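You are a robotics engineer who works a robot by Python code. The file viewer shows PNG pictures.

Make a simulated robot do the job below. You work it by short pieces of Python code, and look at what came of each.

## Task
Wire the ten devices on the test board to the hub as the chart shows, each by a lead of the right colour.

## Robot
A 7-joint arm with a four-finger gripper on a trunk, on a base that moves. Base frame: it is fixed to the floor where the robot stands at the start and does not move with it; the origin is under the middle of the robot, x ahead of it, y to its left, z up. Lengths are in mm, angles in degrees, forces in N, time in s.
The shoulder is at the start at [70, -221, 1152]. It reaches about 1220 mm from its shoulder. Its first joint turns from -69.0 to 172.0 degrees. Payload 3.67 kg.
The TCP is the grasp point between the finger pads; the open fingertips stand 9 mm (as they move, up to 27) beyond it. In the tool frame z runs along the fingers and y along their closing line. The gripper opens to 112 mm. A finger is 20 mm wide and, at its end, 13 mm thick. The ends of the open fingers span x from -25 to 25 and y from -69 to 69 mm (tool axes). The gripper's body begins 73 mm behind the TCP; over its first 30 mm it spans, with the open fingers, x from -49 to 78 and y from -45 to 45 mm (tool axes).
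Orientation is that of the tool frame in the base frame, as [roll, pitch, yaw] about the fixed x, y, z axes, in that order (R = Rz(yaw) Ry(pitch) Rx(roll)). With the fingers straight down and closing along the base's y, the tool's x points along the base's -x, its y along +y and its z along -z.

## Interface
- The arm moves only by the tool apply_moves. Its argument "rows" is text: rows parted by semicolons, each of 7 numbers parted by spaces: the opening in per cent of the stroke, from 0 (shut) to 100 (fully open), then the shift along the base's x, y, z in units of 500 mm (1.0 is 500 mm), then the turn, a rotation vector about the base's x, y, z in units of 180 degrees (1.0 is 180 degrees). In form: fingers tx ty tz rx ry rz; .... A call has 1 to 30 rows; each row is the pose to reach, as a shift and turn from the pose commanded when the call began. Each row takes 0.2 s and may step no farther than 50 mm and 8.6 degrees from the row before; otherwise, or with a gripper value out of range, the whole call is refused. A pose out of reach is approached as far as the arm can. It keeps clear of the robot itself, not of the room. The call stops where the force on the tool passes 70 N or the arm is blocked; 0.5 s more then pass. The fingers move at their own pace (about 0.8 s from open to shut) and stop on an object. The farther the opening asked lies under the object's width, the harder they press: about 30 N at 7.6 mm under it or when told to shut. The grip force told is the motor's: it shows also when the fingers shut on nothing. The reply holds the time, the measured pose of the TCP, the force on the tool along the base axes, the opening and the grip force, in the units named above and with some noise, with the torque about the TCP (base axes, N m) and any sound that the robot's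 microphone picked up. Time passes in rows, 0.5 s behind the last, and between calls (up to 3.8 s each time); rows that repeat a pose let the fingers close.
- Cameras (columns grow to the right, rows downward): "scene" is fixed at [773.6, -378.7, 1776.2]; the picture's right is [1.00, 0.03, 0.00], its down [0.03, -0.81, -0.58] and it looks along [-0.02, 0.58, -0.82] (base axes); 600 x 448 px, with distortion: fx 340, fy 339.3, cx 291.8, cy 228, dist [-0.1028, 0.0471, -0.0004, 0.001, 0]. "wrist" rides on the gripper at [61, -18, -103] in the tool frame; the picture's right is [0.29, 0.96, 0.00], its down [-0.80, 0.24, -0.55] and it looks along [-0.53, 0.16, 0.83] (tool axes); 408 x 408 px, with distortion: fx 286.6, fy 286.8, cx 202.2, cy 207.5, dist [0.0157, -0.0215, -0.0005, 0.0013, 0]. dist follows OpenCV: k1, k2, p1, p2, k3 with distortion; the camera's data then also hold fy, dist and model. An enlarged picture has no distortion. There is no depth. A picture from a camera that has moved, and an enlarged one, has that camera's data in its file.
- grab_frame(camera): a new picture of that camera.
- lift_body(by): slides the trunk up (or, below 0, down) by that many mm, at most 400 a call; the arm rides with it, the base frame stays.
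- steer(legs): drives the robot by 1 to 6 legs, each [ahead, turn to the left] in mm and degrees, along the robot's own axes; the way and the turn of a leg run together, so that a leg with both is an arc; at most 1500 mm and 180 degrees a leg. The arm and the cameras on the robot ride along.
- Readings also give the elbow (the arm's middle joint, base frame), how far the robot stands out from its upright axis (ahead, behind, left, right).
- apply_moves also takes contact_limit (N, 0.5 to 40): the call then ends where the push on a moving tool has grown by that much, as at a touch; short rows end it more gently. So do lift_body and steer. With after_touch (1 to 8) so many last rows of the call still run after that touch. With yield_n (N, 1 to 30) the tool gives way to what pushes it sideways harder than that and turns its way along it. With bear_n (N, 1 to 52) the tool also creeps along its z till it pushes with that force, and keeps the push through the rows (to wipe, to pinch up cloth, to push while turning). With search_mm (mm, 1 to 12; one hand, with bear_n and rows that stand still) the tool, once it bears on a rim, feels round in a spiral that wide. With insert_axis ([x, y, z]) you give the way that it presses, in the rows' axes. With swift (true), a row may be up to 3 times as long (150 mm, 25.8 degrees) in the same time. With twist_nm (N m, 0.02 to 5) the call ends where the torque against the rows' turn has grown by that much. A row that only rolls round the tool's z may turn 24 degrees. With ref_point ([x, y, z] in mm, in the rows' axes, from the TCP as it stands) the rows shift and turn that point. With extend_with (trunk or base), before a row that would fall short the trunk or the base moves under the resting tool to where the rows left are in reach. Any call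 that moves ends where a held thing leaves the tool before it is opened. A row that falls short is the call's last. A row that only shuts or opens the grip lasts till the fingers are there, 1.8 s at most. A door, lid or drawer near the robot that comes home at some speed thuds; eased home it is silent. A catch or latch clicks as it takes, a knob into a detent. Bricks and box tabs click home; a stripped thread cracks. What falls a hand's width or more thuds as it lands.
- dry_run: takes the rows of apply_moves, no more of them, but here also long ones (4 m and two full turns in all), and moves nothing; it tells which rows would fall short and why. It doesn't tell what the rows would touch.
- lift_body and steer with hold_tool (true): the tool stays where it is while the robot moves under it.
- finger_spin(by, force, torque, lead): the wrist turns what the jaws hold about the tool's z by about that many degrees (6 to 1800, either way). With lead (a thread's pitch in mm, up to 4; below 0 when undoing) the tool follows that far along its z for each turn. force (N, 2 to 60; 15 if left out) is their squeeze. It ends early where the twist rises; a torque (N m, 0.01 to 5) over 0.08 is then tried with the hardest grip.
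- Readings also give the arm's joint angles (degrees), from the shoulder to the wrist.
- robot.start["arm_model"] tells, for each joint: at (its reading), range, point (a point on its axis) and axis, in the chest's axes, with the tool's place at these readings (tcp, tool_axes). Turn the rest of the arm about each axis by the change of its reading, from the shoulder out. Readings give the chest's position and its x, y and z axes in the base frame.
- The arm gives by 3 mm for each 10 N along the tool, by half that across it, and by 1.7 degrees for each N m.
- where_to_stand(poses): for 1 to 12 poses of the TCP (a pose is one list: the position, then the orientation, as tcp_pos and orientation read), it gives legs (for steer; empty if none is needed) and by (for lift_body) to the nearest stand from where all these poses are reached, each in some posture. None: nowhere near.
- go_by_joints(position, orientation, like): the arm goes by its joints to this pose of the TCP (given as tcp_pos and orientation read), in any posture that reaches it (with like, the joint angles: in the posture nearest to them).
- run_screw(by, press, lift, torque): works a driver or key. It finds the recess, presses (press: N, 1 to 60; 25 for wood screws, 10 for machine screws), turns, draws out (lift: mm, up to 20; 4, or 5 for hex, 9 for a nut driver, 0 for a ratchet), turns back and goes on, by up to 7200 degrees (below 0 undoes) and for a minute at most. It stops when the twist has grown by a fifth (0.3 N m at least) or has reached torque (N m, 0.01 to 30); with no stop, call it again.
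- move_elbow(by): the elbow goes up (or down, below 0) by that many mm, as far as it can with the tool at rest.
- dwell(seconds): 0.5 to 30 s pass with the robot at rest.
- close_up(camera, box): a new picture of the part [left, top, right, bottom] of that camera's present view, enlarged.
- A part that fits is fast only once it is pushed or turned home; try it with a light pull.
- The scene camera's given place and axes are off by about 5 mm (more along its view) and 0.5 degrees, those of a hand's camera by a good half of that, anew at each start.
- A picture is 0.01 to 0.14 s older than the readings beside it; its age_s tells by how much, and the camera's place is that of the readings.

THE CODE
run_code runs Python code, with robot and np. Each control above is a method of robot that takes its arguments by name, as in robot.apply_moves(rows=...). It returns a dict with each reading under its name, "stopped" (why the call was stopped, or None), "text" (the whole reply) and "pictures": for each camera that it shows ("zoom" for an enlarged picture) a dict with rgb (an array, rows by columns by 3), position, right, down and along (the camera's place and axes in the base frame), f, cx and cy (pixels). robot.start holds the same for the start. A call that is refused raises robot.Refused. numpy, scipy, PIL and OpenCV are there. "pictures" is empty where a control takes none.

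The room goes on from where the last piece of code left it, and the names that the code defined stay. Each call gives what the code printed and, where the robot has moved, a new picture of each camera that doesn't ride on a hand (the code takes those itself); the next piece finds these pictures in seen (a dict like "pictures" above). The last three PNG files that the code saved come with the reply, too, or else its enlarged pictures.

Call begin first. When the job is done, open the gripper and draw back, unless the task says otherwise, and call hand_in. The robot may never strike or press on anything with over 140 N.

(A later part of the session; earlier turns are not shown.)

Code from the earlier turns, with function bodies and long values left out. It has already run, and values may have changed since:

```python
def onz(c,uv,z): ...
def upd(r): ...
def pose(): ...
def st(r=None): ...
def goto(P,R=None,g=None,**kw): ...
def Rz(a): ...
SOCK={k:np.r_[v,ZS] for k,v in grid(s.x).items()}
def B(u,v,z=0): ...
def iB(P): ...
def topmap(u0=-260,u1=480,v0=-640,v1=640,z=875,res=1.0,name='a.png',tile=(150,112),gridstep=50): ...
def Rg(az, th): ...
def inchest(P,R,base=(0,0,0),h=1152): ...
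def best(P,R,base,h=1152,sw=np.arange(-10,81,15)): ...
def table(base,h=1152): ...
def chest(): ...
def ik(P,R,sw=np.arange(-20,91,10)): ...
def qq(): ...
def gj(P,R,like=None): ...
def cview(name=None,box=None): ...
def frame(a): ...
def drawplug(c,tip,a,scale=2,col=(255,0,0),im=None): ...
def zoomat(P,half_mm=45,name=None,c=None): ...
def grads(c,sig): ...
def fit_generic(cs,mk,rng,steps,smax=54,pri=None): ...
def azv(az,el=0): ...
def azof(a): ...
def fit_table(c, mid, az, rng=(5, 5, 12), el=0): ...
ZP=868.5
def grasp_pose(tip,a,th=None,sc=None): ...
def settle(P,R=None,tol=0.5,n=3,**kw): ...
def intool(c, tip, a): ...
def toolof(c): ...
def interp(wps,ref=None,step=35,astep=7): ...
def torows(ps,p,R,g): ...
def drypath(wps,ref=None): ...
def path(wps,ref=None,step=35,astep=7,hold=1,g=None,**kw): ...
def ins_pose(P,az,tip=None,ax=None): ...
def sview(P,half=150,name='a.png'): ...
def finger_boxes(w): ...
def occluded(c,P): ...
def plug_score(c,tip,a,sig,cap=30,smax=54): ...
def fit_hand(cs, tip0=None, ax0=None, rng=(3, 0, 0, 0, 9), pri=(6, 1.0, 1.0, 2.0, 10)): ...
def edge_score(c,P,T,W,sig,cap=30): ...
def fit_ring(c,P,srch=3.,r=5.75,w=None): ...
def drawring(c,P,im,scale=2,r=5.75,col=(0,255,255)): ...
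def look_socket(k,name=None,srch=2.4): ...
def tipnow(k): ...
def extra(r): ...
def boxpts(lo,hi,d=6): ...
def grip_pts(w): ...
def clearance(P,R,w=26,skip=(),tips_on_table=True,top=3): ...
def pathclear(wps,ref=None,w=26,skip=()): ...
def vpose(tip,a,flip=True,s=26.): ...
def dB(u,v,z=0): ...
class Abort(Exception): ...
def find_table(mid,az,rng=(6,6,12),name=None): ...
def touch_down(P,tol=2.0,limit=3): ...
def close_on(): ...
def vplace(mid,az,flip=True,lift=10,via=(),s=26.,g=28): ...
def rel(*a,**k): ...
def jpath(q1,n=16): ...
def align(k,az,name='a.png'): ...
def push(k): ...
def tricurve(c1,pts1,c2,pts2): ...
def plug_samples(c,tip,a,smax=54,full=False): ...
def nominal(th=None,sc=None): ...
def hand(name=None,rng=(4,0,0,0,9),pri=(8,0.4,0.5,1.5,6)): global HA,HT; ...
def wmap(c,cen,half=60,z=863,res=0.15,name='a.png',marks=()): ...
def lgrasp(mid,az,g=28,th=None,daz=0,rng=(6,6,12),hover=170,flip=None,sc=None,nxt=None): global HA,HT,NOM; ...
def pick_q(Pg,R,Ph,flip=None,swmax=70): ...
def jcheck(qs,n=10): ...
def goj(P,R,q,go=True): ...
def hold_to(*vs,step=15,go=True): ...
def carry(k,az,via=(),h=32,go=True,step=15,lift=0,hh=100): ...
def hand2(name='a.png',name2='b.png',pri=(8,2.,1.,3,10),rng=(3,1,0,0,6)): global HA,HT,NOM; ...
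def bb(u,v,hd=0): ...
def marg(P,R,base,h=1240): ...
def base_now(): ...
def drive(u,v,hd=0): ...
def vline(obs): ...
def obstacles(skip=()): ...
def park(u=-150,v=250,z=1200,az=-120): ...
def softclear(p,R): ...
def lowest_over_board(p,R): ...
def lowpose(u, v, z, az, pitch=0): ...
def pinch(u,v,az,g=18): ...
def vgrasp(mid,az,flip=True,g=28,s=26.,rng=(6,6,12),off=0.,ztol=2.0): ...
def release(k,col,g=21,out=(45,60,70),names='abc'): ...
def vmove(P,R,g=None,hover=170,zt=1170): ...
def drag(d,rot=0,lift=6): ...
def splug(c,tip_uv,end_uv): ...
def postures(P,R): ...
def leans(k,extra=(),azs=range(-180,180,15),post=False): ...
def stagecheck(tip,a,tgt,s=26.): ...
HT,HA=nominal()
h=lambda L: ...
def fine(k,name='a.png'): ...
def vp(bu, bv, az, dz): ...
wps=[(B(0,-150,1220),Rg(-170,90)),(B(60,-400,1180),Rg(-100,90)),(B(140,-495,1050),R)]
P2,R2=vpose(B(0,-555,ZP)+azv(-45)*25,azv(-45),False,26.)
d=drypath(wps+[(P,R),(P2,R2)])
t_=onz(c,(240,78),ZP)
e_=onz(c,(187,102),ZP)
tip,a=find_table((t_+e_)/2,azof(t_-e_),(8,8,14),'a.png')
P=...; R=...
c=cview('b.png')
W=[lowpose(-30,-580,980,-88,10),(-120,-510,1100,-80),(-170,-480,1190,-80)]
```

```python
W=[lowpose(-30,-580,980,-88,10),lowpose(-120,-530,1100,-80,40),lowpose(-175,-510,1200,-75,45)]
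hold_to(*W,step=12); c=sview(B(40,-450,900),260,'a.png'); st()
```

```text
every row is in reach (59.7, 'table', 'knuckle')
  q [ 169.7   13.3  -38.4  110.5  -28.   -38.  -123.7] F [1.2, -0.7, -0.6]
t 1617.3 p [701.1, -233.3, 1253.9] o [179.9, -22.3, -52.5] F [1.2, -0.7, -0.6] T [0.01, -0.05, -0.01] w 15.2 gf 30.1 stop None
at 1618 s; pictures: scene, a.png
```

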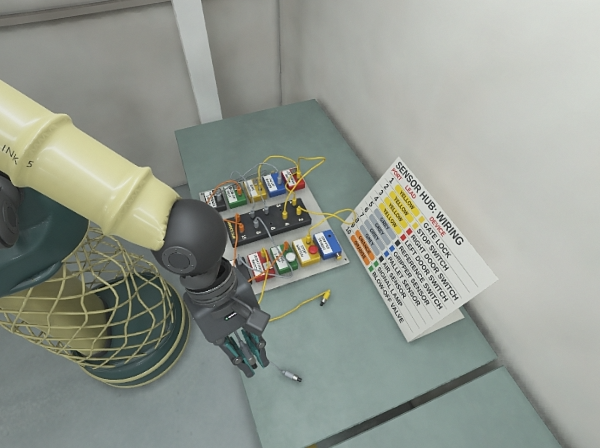

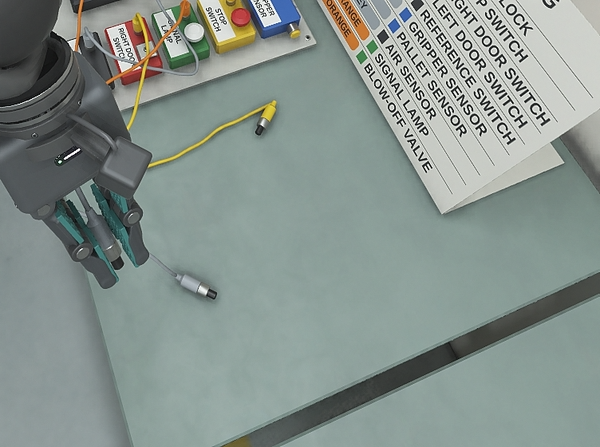

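```python
W=[lowpose(-90,-470,1130,-75,60),(30,-360,1030,-80),(120,-250,990,-85)]
hold_to(*W,(150,-170,975,-90),(156,-132,960,-90),(156,-132,891,-90),go=False)
hold_to(*W,step=12); sview(B(60,-300,920),260,'a.png'); cview('b.png'); st()
```

```text
every row is in reach (3.7, 'dev', 'tip')
   every row is in reach (109.2, 'chart', 'prox')
  q [ 130.    28.2   -2.5   73.5    4.7  -62.4 -118.3] F [0.0, -0.5, -0.2]
t 1629.0 p [895.2, 87.7, 1037.9] o [-179.9, 22.1, -62.2] F [0.0, -0.5, -0.2] T [0.0, -0.05, 0.03] w 15.2 gf 29.9 stop None
at 1629 s; pictures: scene, a.png, b.png
```

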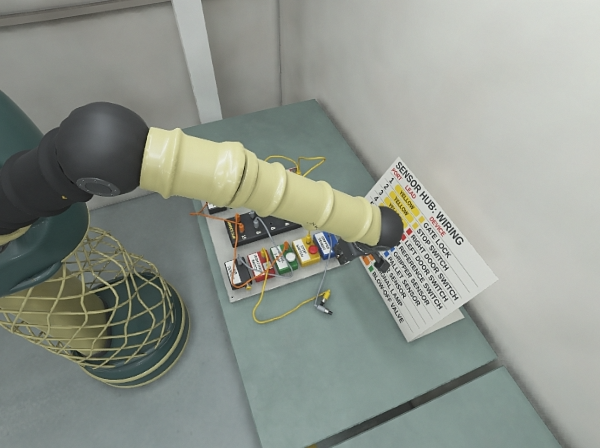

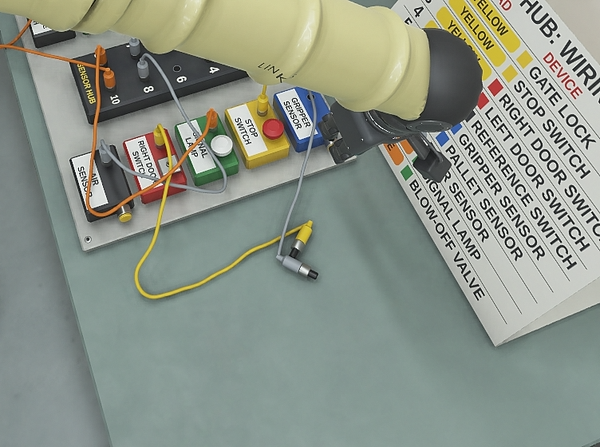

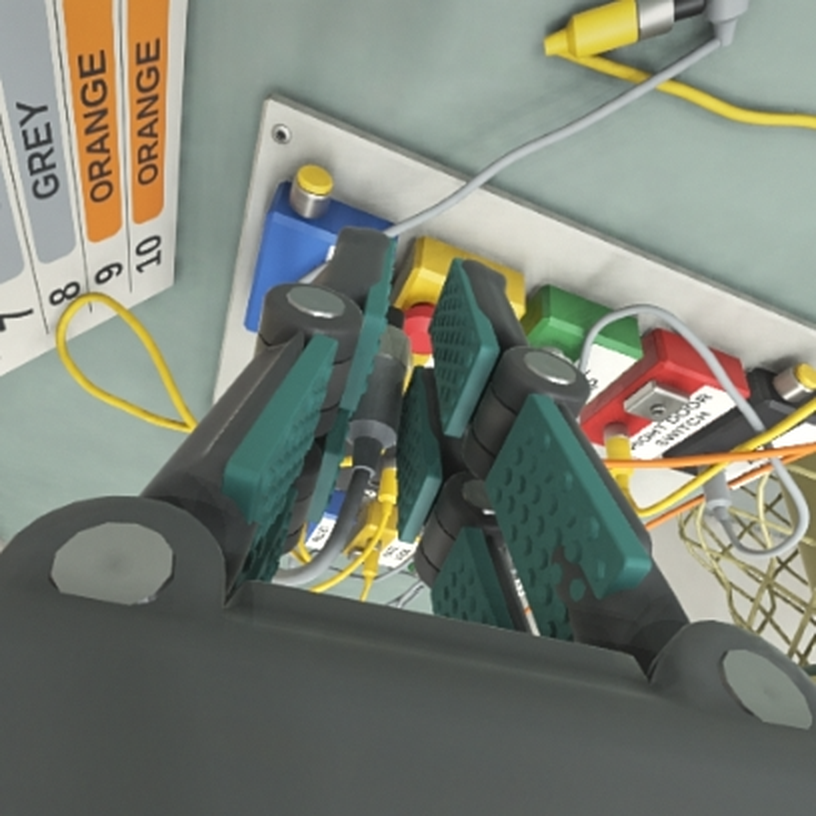

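```python
W=[(90,-290,1100,-90),(50,-370,1250,-100)]
Y=[(40,-400,1260,-160),(30,-420,1260,140),(30,-430,1250,95)]
hold_to(*W,*Y,(70,-330,1080,90),(150,-200,980,90),(156,-132,891,90),go=False)
hold_to(*W,step=12); upd(robot.dwell(seconds=2)); sview(B(60,-350,1000),300,'a.png'); cview('b.png')
```

```text
every row is in reach (10.7, 'dev', 'tip')
   every row is in reach (121.9, 'chart', 'prox')
  q [ 151.8   29.8  -15.3   70.7    4.6  -78.8 -107.3] F [-0.4, 0.1, 0.0]
at 1638 s; pictures: scene, a.png, b.png
```

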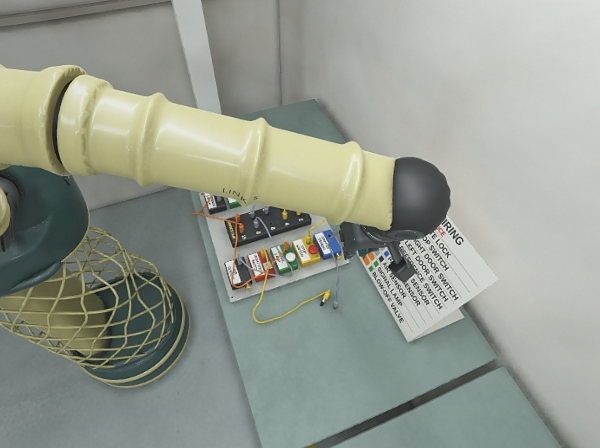

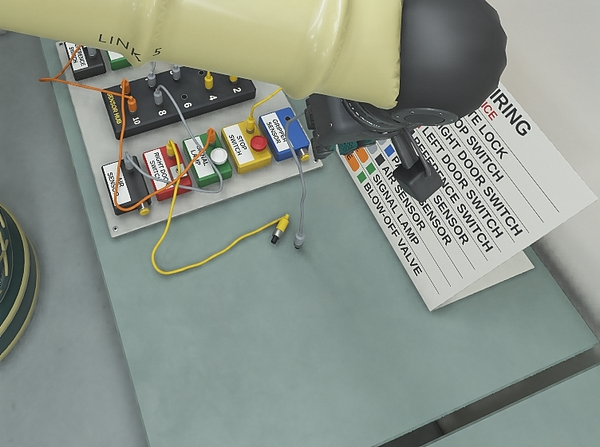

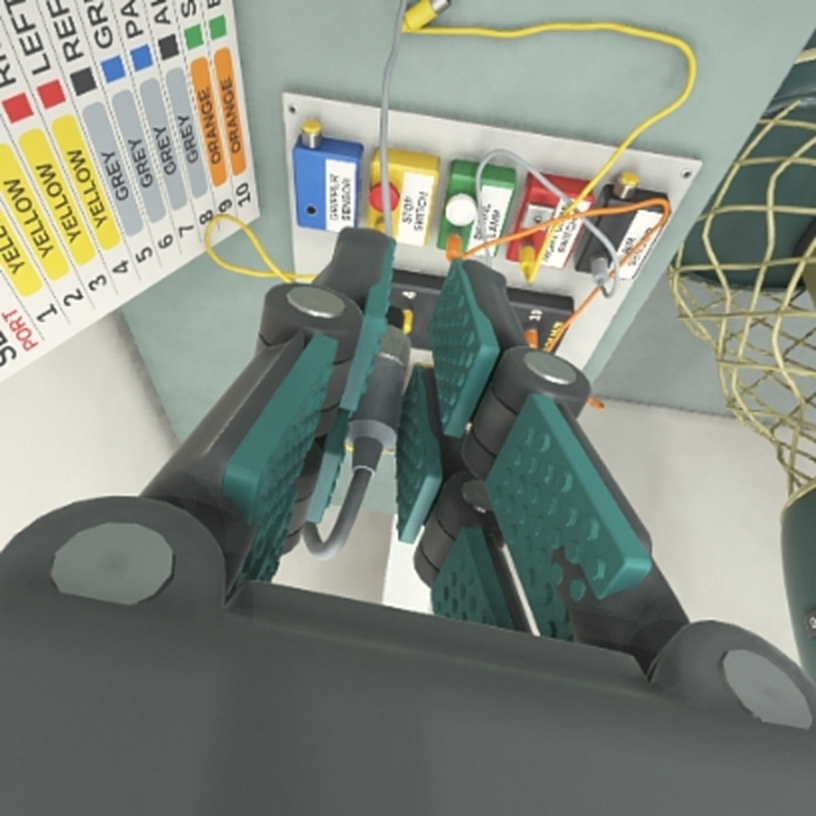

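```python
Y=[(50,-375,1275,-105),(45,-400,1275,-160),(40,-420,1275,140),(40,-430,1270,95)]
hold_to(*Y,step=12); upd(robot.dwell(seconds=3)); sview(B(40,-420,1000),320,'a.png'); cview('b.png'); st()
```

```text
every row is in reach (289.8, 'chart', 'tip')
  q [131.6 -13.1 -63.4  83.7  36.  -63.6  32.5] F [0.4, -1.0, 0.4]
t 1649.9 p [864.0, -64.5, 1316.7] o [-179.9, 22.2, 117.5] F [-0.2, 1.0, -0.5] T [0.0, 0.02, -0.04] w 15.2 gf 29.6 stop None
at 1650 s; pictures: scene, a.png, b.png
```

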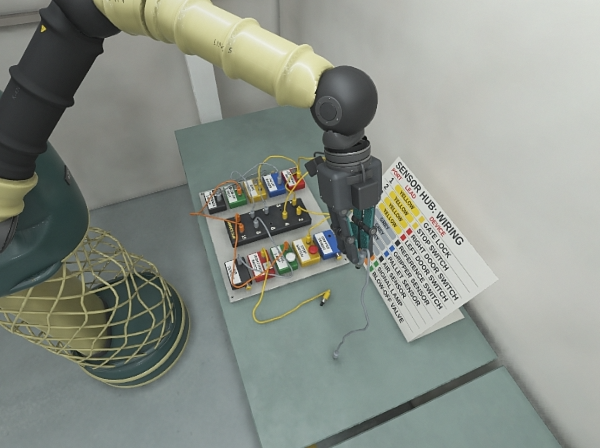

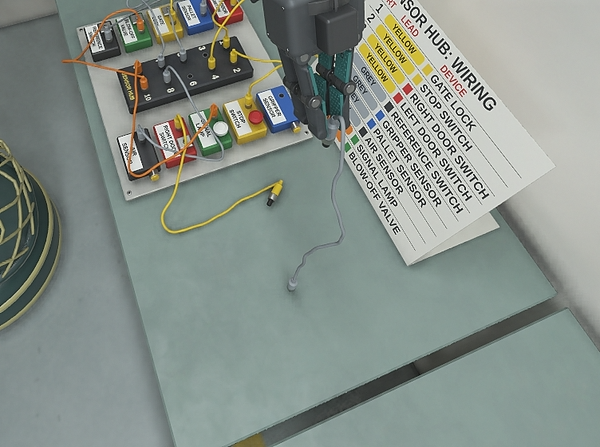

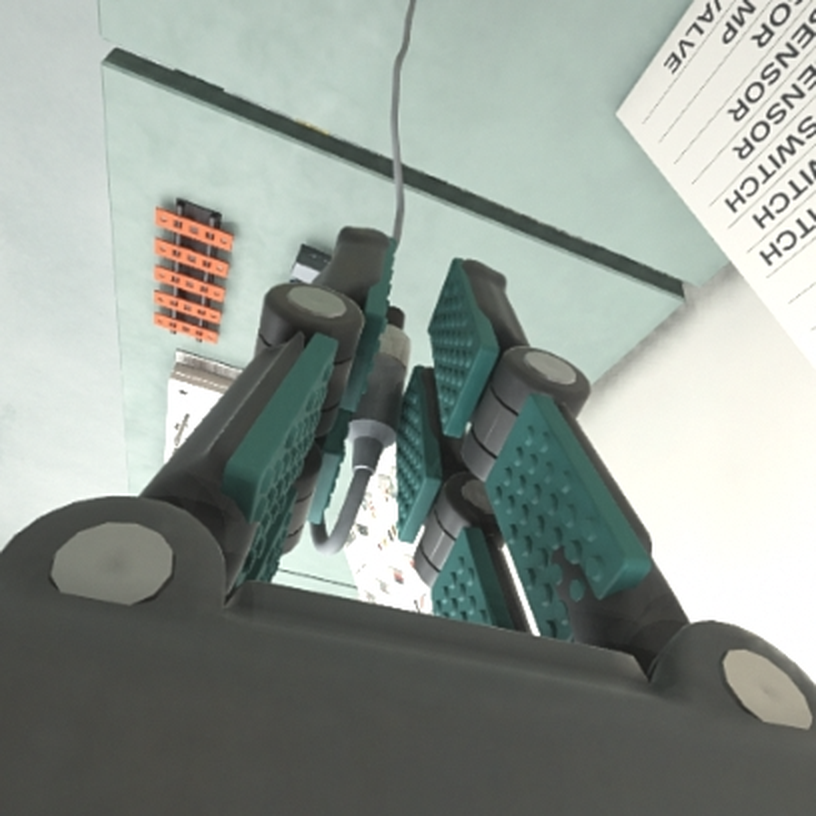

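```python
W=[(42,-425,1240,93),(60,-360,1175,90),(110,-275,1060,90),(148,-205,985,90)]
hold_to(*W,step=10); sview(B(80,-300,920),260,'a.png'); cview('b.png'); st()
print([clearance(*ins_pose(B(156,v,z),90,HT,HA),15,top=2) for v,z in ((-175,925),(-150,918),(-132,915))])
```

```text
every row is in reach (67.8, 'plugtop stop', 'tip')
  q [123.8 -15.1 -30.3  82.1  14.7 -46.9  75.8] F [0.5, -0.7, -0.3]
t 1659.5 p [881.4, 185.0, 1034.0] o [179.9, 22.3, 112.9] F [0.5, -0.7, -0.3] T [0.04, 0.04, 0.0] w 15.2 gf 29.8 stop None
[[(37.7, 'dev', 'tip'), (42.6, 'plugtop stop', 'knuckle')], [(30.8, 'dev', 'tip'), (43.5, 'plug stop', 'tip')], [(32.9, 'dev', 'tip'), (43.8, 'plug stop', 'tip')]]
at 1660 s; pictures: scene, a.png, b.png
```

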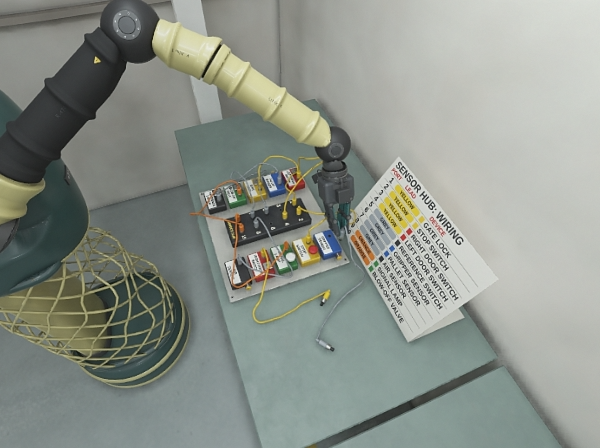

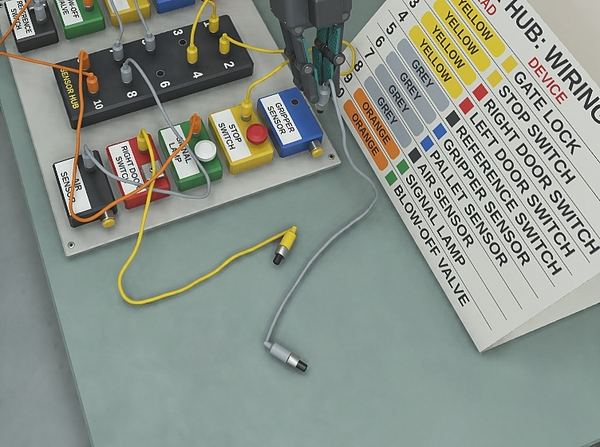

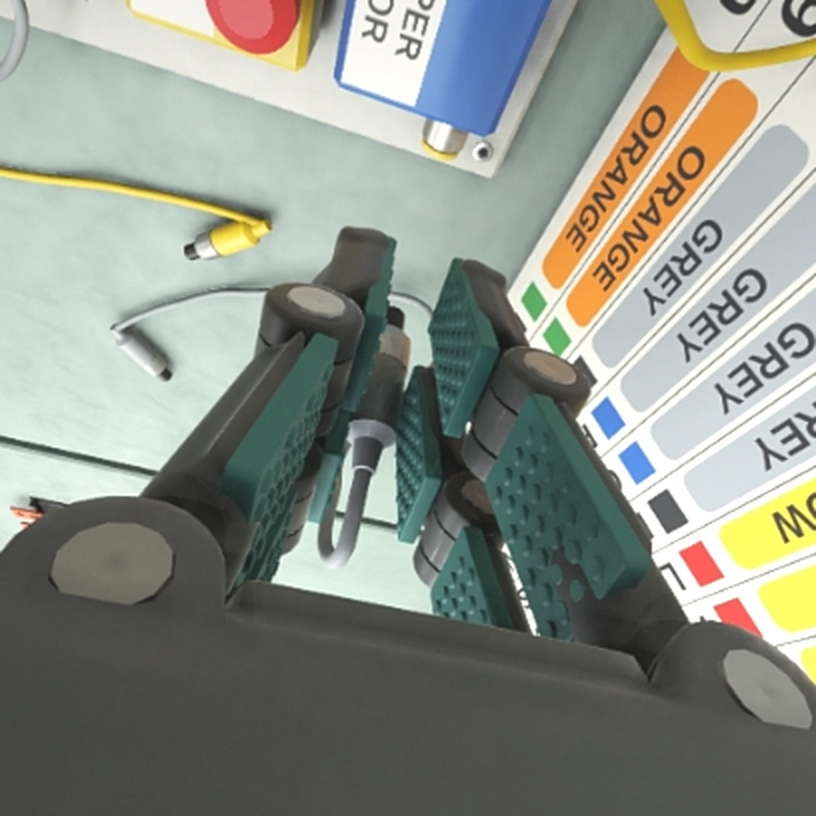

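```python
hand()
P,R=ins_pose(B(156,-178,925),90,HT,HA); r=goto(P,R,step=6,contact_limit=4); print(r['stopped'],iB(tipnow('grip')+SOCK['grip'])); sview(B(160,-130,950),130,'c.png')
assert not r['stopped']
P,R=ins_pose(SOCK['grip']+[0,0,16],90,HT,HA); r=goto(P,R,step=4,contact_limit=4); print(r['stopped'],tipnow('grip'))
Q,s,v,tp,a_,c=look_socket('grip','a.png'); print((Q-SOCK['grip'])[:2],s,v,tp-Q); cview('b.png'); sview(B(160,-130,950),130,'c.png')
```

```text
in hand [-5.77  0.45 54.18] pitch 22.6 yaw 0.1 score 0.45 [-1.12 -0.03  0.07 -0.14  0.64]
None [ 155.14 -178.48  923.28]
None [-1.23 -0.87 18.08]
[-2.12  2.47] 0.028280625711195117 0.65 [ 1.41 -3.61 18.74]
at 1666 s; pictures: scene, a.png, b.png, c.png
```

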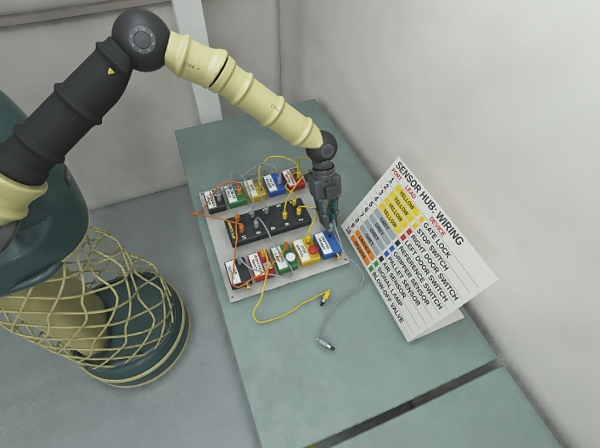

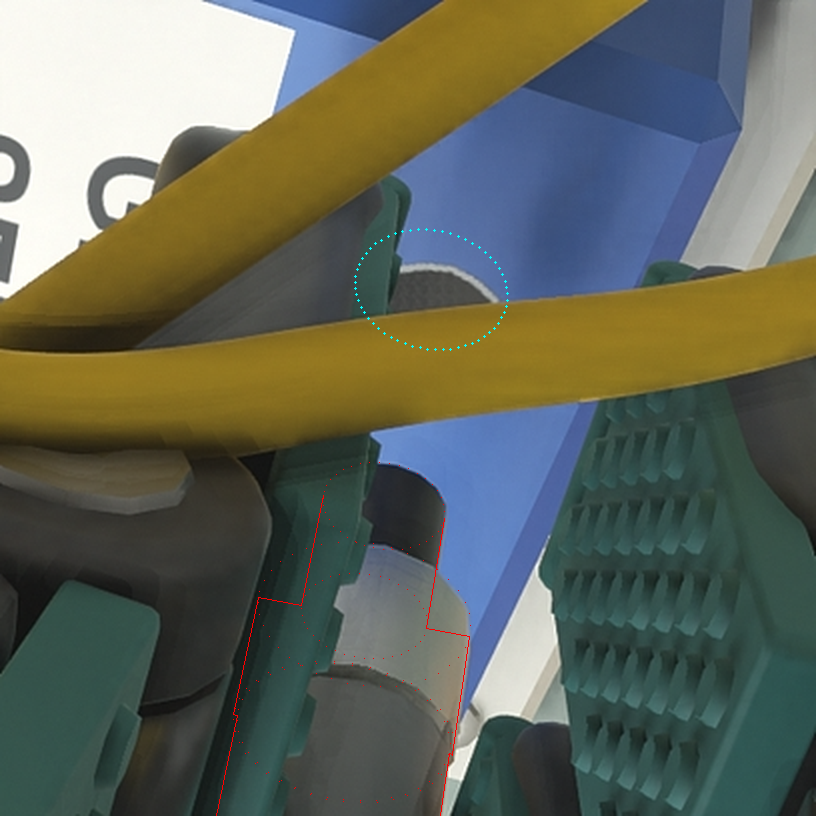

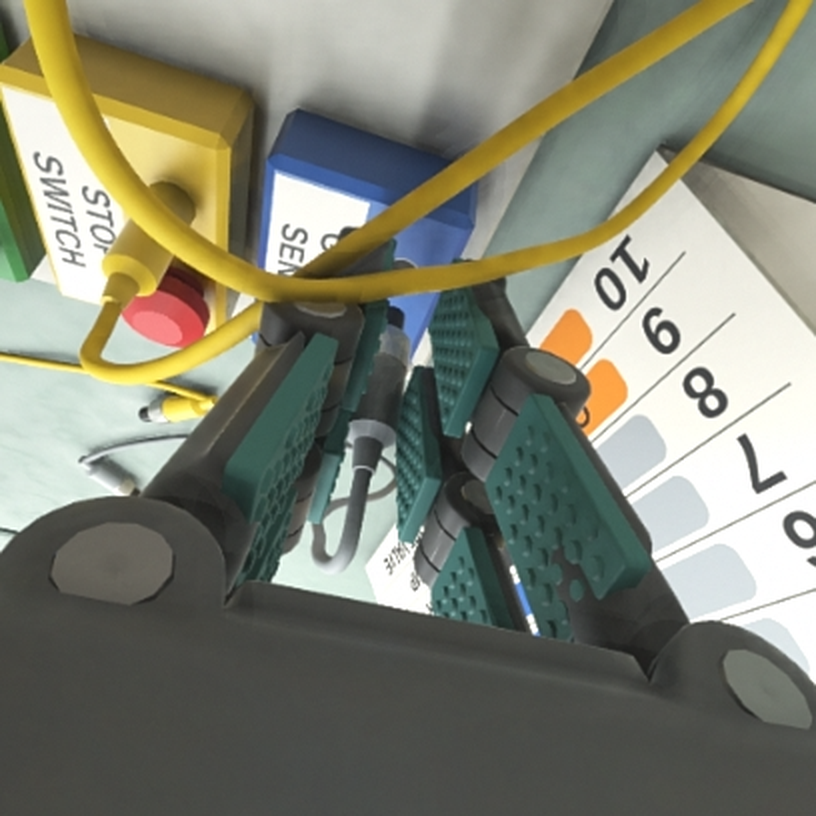

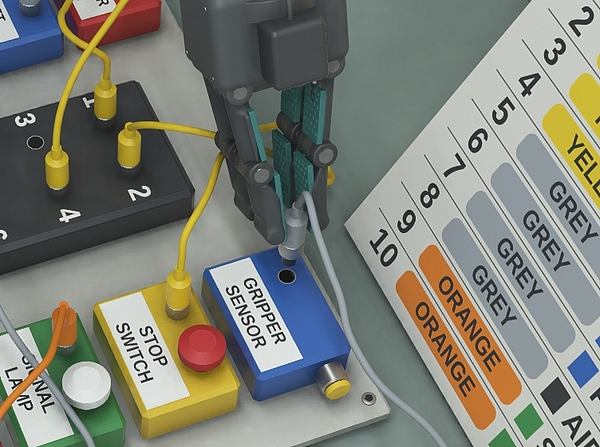

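```python
rel(SOCK['grip']+[0,0,7]-(SOCK['grip']+tipnow('grip')),step=3,hold=2)
Q,s,v,tp,a_,c=look_socket('grip','a.png'); print((Q-SOCK['grip'])[:2],s,v,tp-Q,tipnow('grip'))
drawring(c,SOCK['grip'],drawplug(c,tp,a_),r=5.7).save('b.png'); sview(SOCK['grip']+[0,0,15],30,'c.png')
```

```text
[0.53 0.35] 0.5645280187270428 0.4166666666666667 [0.94 0.46 7.75] [1.77 1.63 7.08]
at 1667 s; pictures: scene, a.png, b.png, c.png
```

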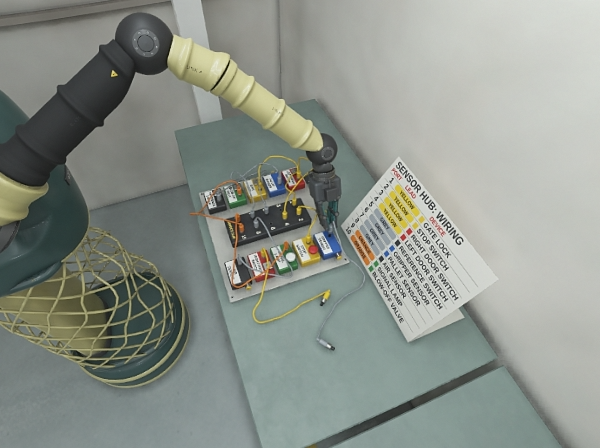

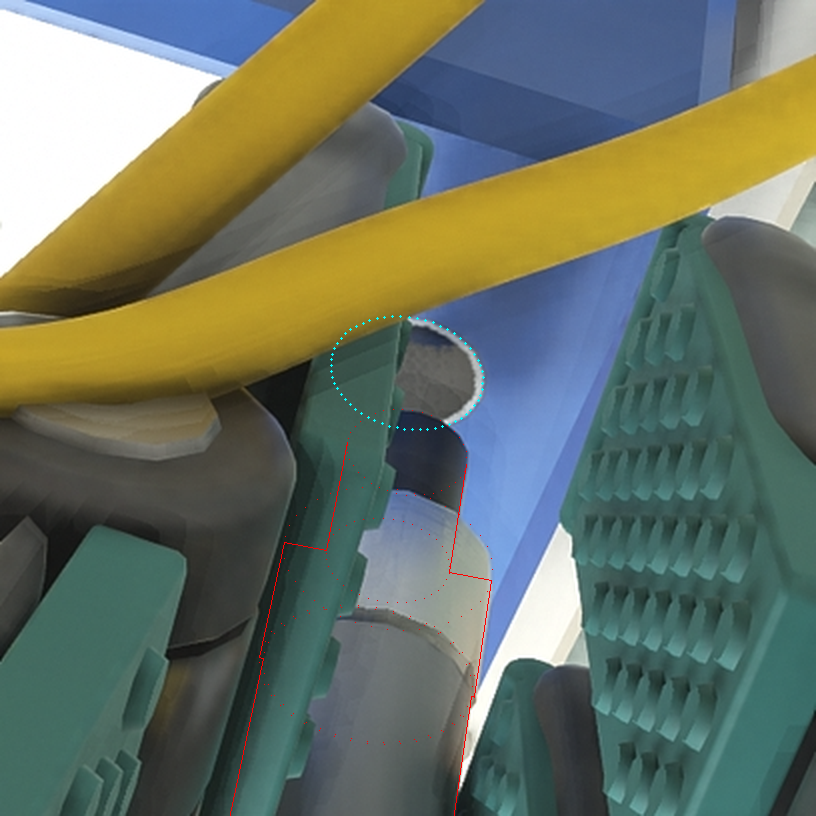

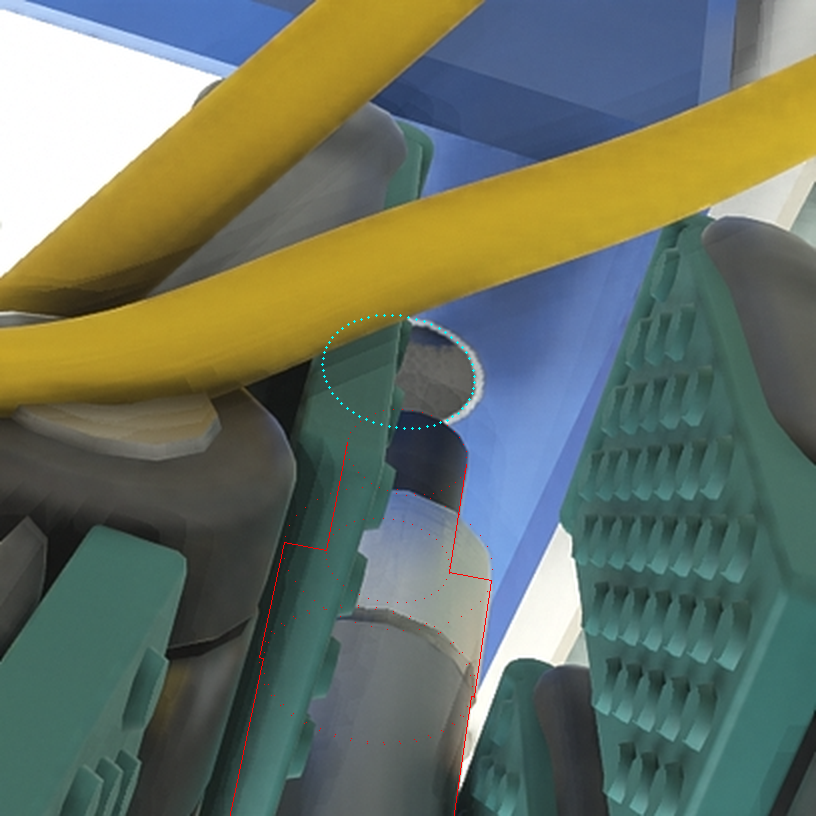

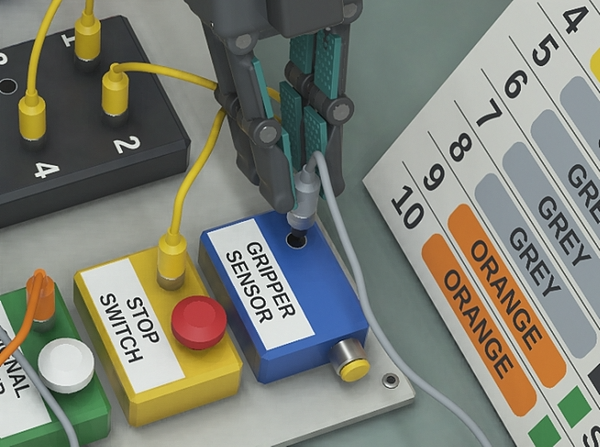

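```python
rel(Q+[0,0,6]-tp,step=3,hold=2); Q,s,v,tp,a_,c=look_socket('grip','a.png'); print((Q-SOCK['grip'])[:2],s,v,tp-Q)
if s>0.35 and np.linalg.norm((tp-Q)[:2])>1.0: rel((Q+[0,0,6]-tp)*[0.6,0.6,1],step=3,hold=2)
push('grip'); release('grip','grey',out=(40,),names='b')
r=rel((0,0,110),step=5,contact_limit=3.5); print(r['stopped'],r['force']); sview(B(160,-130,980),160,'c.png')
```

```text
[-0.3   0.88] 0.513281013434104 0.5166666666666667 [ 0.47 -1.12  5.79]
  first contact [-0.67 -0.29 -5.32] [-0.6, 0.3, 1.2]
   push [-0.62 -0.27 -5.37] [0.49, -1.18, 4.44]
   push [-0.67 -0.22 -5.68] [-1.04, -3.29, 7.92]
   push [-0.03  0.5  -8.08] [1.07, -3.13, 10.8]
   ['heard: snap']
   push [  0.4    0.36 -11.32] [-0.76, -2.12, 8.76]
   push [  0.32   0.39 -11.43] [-1.43, -3.81, 14.65]
  pull [-0.84, -2.58, -3.64] rise 0.1
  out [0.3, -0.9, -0.2] ['1', '10', '2', '4', '5', '7', '8', '9', 'air', 'blow', 'gate', 'grip', 'lamp', 'left', 'pallet', 'ref', 'right', 'stop']
None [-0.5, 0.2, -0.3]
at 1689 s; pictures: scene, a.png, b.png, c.png
```

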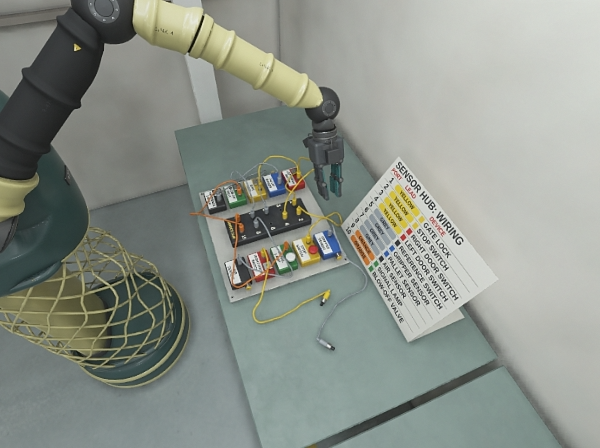

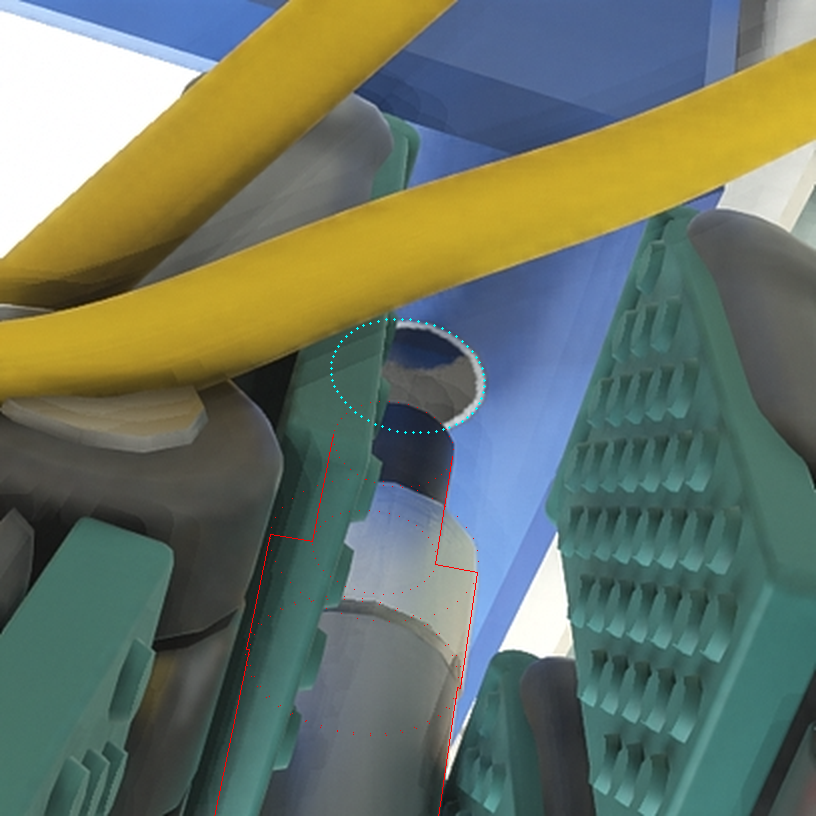

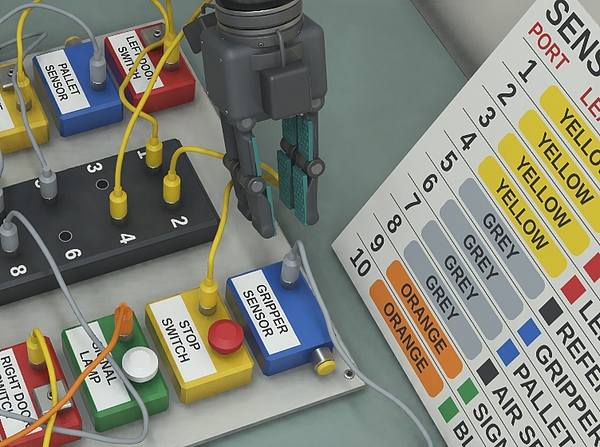

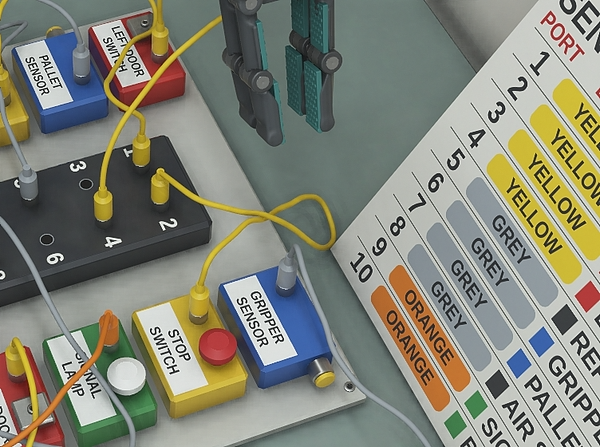

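```python
p,R=pose(); wps=[(p+[0,0,60],R),(B(60,-200,1200),Rg(160,90)),(B(20,-380,1130),Rg(-130,90))]
d=drypath(wps); print(d,pathclear(wps,None,35)); assert 'every' in d
path(wps,g=100); print(qq()); c=cview('b.png'); wmap(c,(40,-370),130,866,0.33,'a.png')
```

```text
every row is in reach (95.2, 'chart', 'tip')
[150.4  42.6   2.9  89.  -43.7 -63.  -46.6]
at 1695 s; pictures: scene, b.png, a.png
```

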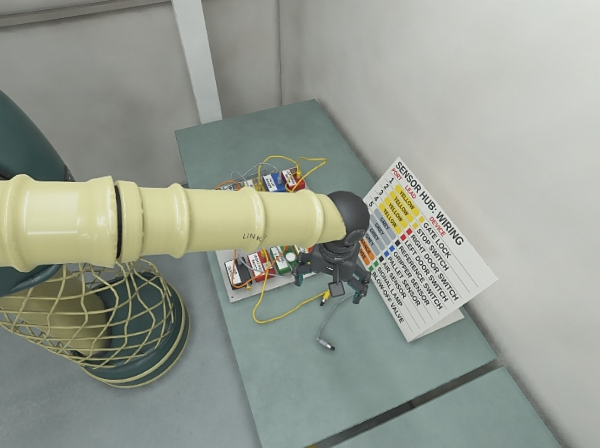

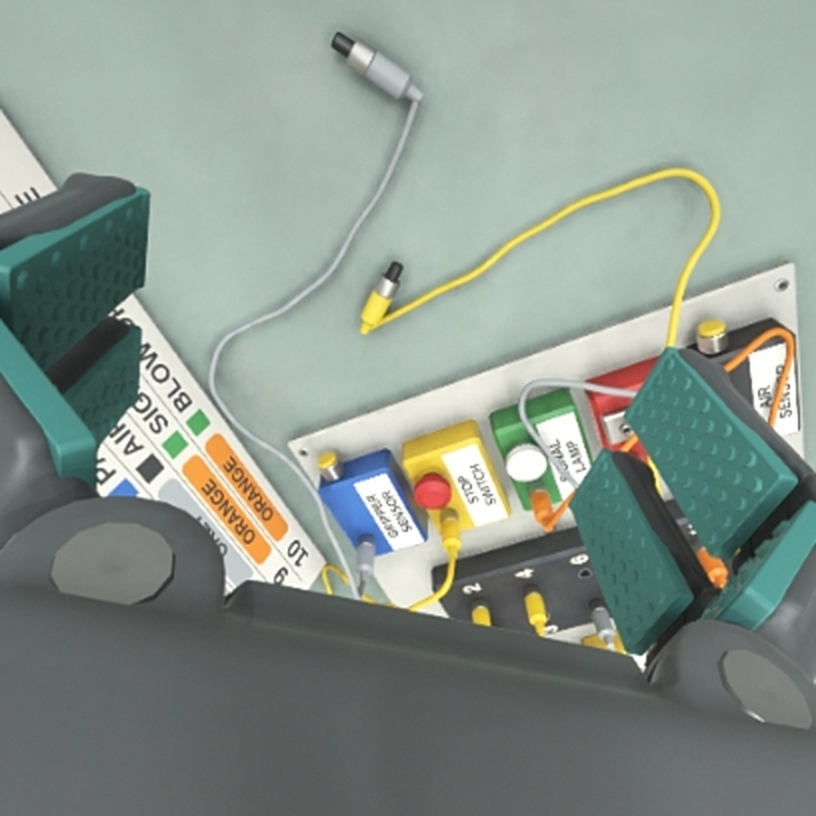

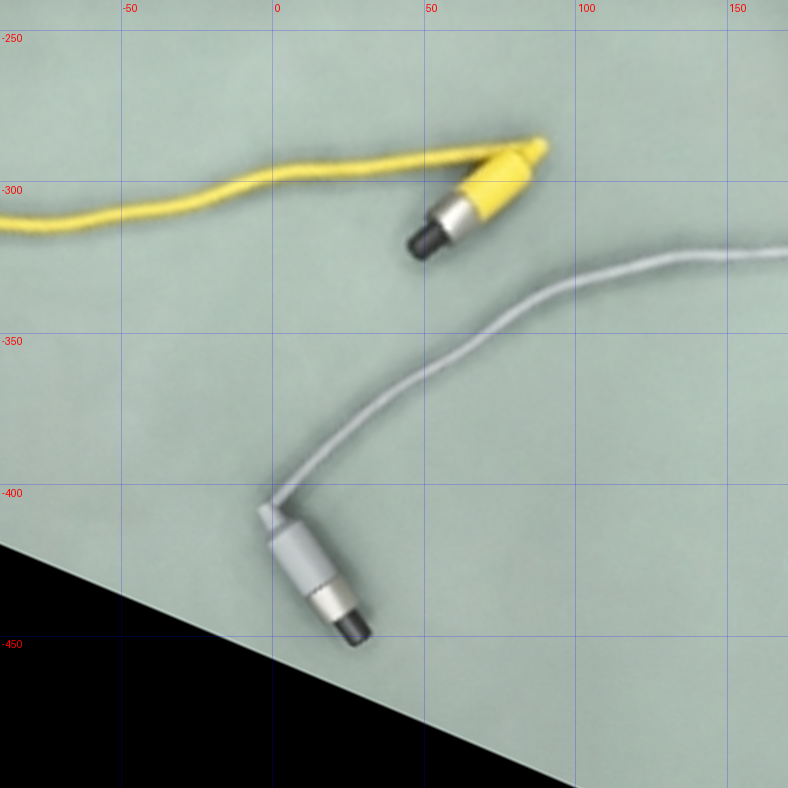

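```python
tip,a=find_table(B(16,-431,ZP),-55,(8,8,12))
P,R=vpose(tip,a,False,14.); P2,R2=vpose(B(55,-490,ZP)+azv(-36)*25,azv(-36),False,14.)
wps=[(np.r_[P[:2],1020],R)]; d=drypath(wps+[(P,R),(P2,R2)]); print(d); assert 'every' in d
path(wps,g=30); vgrasp(tip-a*25,azof(a),flip=False,g=24,s=14.)
vplace(B(55,-490,ZP),-36,flip=False,lift=8,s=14.); cview('b.png')
tip,a=find_table(B(55,-490,ZP),-40,(10,10,18),'a.png')
P,R=grasp_pose(tip,a); print(clearance(P,R,31),postures(P,R))
```

```text
plug [  28.67 -450.25] az -53.8 score 0.47 [-1.96 -1.19  1.19]
every row is in reach
  plug [  29.89 -451.35] az -53.6 score 0.41 [1.61 0.25 0.2 ]
  clear [(34.5, 'table', 'knuckle'), (144.2, 'chart', 'cam'), (178.3, 'plate', 'knuckle')]
  touch [-0.75  0.16  0.5 ] True
  grip 14.8 29.7
  touch [-0.19 -0.33  0.6 ] True
  plug [  80.43 -501.12] az -36.3 score 0.45 [1.69 6.23 3.67]
[(12.0, 'table', 'knuckle'), (102.0, 'nose', 'wrist'), (110.2, 'dev', 'wrist')] [[], [(38, 50, [121, 66, 18, 105, 3, 60, 130])]]
at 1714 s; pictures: scene, b.png, a.png
```

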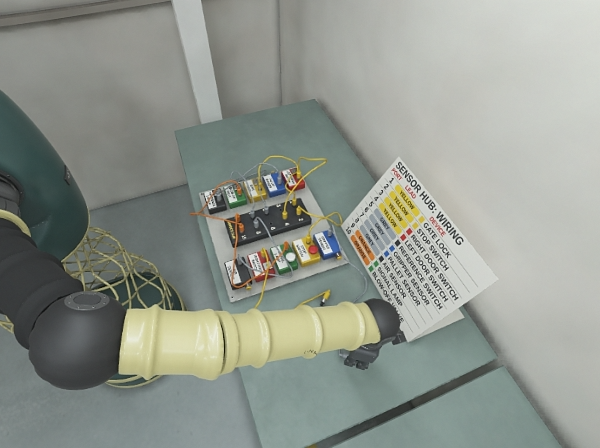

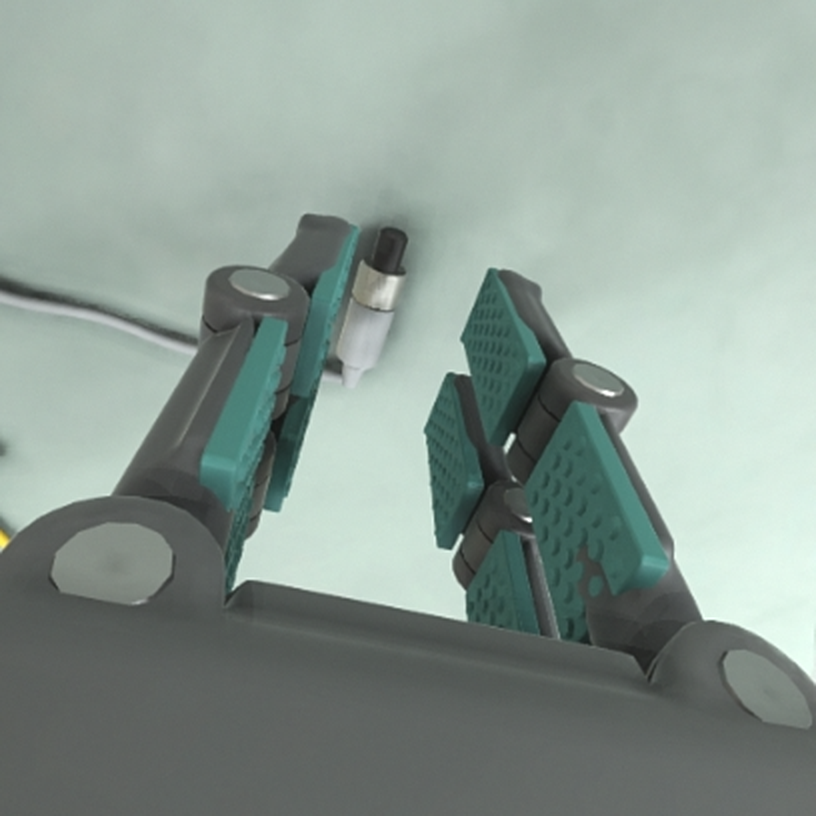

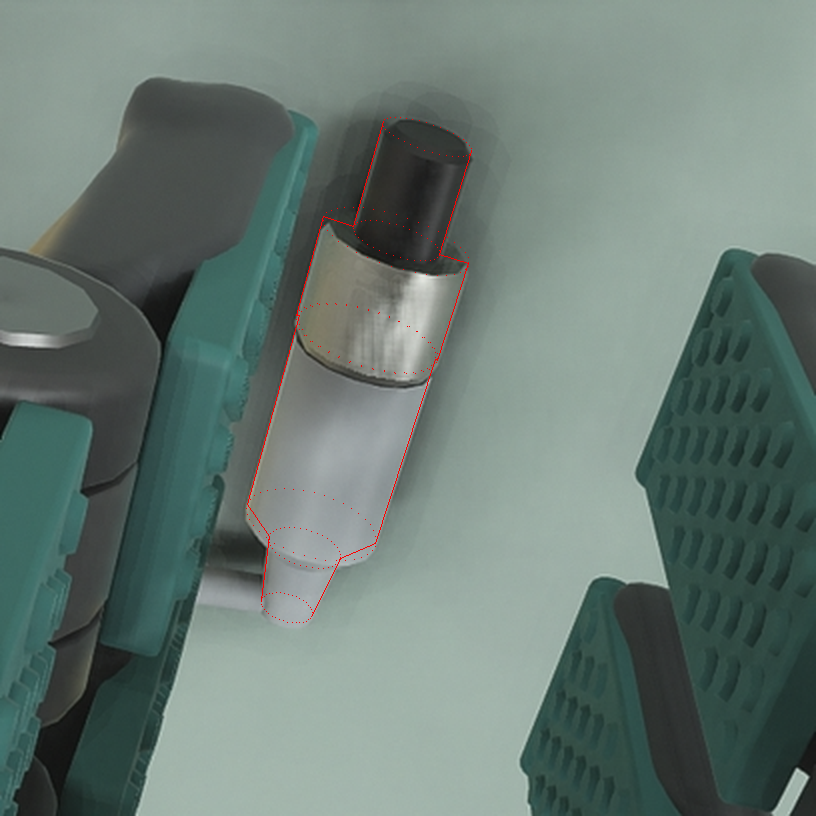

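```python
lgrasp(tip-a*25,azof(a),flip=True,g=26); st(); print(qq())
W=[lowpose(70,-470,960,-45,5),lowpose(50,-400,1010,-80,40),(40,-300,1030,-105)]
W2=[(25,-170,1035,-110),(8,-60,1030,-105),(0,-21,1010,-95)]
hold_to(*W,*W2,(0,-21,891,-92),go=False)
```

```text
clear [(12.0, 'table', 'knuckle'), (102.0, 'nose', 'wrist'), (110.2, 'dev', 'wrist')]
  margin 32 swivel 40
  joint path: clear (82.2, 'chart', 'tip') low over board 2000, trunk 1012 (0, 0) [150.  53.  -6. 112.  17.  53. 132.]
  plug [  80.16 -500.94] az -36.5 score 0.51 [-0.33  0.06 -0.17]
  touch [-0.06 -0.5   0.29] True
  grip 15.2 30.4
  in hand [-6.58  0.39 52.42] pitch 22.1 yaw 0.1 score 0.35 [-3.07  0.22  0.05 -0.07  0.09]
t 1735.1 p [895.8, -127.5, 917.3] o [179.6, -68.1, -13.5] F [-0.4, 0.2, -0.5] T [-0.03, -0.01, -0.01] w 15.2 gf 30.3 stop None
[128.7  59.1   6.  106.7   5.6  58.6 137.7]
   every row is in reach (3.1, 'hub', 'tip')
at 1735 s; pictures: scene, a.png, b.png
```

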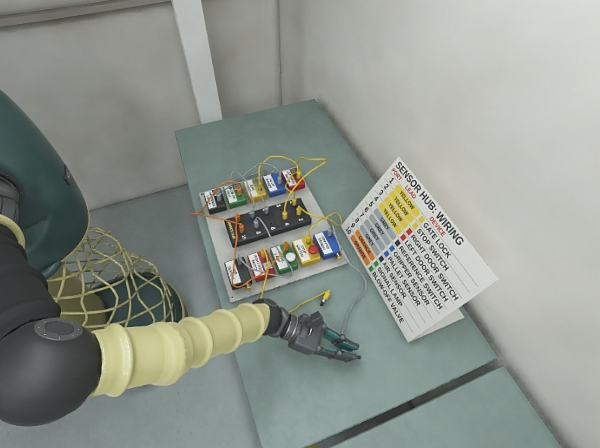

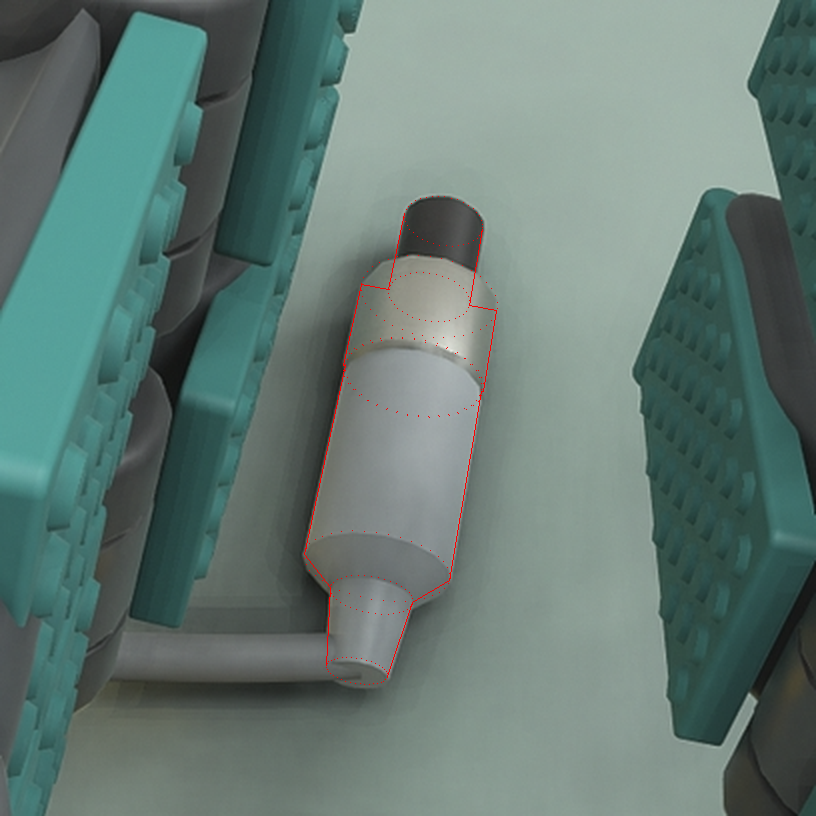

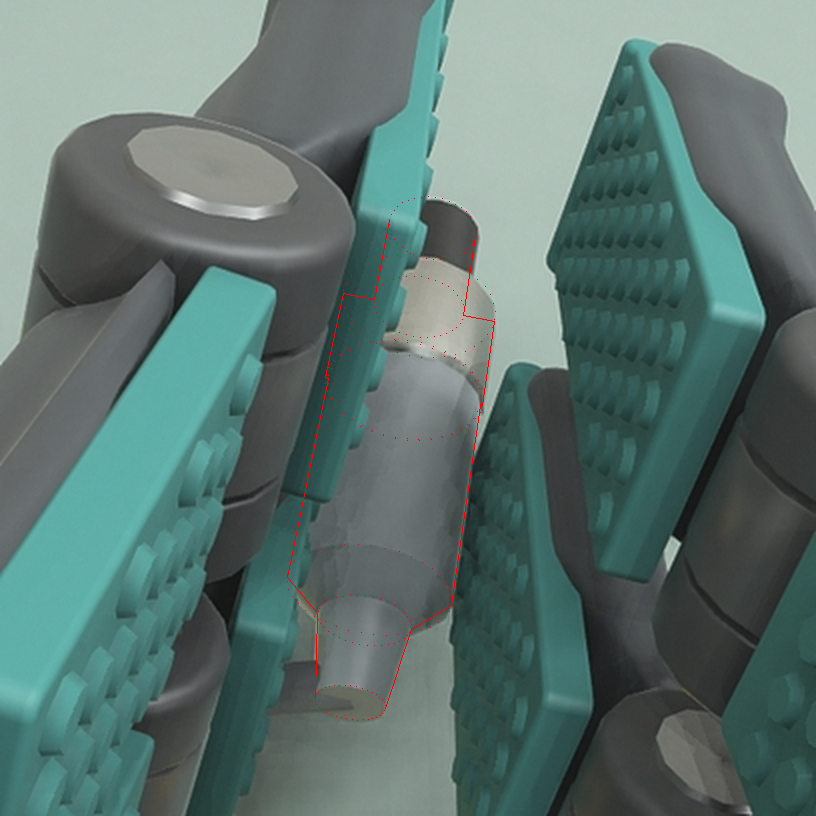

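```python
hold_to(*W,step=12); sview(B(80,-250,950),240,'a.png')
hold_to(*W2[:1],step=10); sview(B(70,-150,960),220,'c.png'); cview('b.png'); st()
```

```text
every row is in reach (59.8, 'table', 'knuckle')
  q [135.7  65.2  33.3  89.7 128.3  66.6 113.7] F [-0.7, -0.5, -0.6]
   every row is in reach (112.9, 'plugtop lamp', 'tip')
  q [137.9  60.1  32.4 102.2 126.5  56.8 131.7] F [-0.2, -0.1, 0.2]
t 1746.4 p [766.9, 121.9, 1081.7] o [-180.0, 22.5, -87.0] F [-0.2, -0.1, 0.2] T [-0.02, -0.01, -0.02] w 15.2 gf 29.5 stop None
at 1746 s; pictures: scene, a.png, c.png, b.png
```

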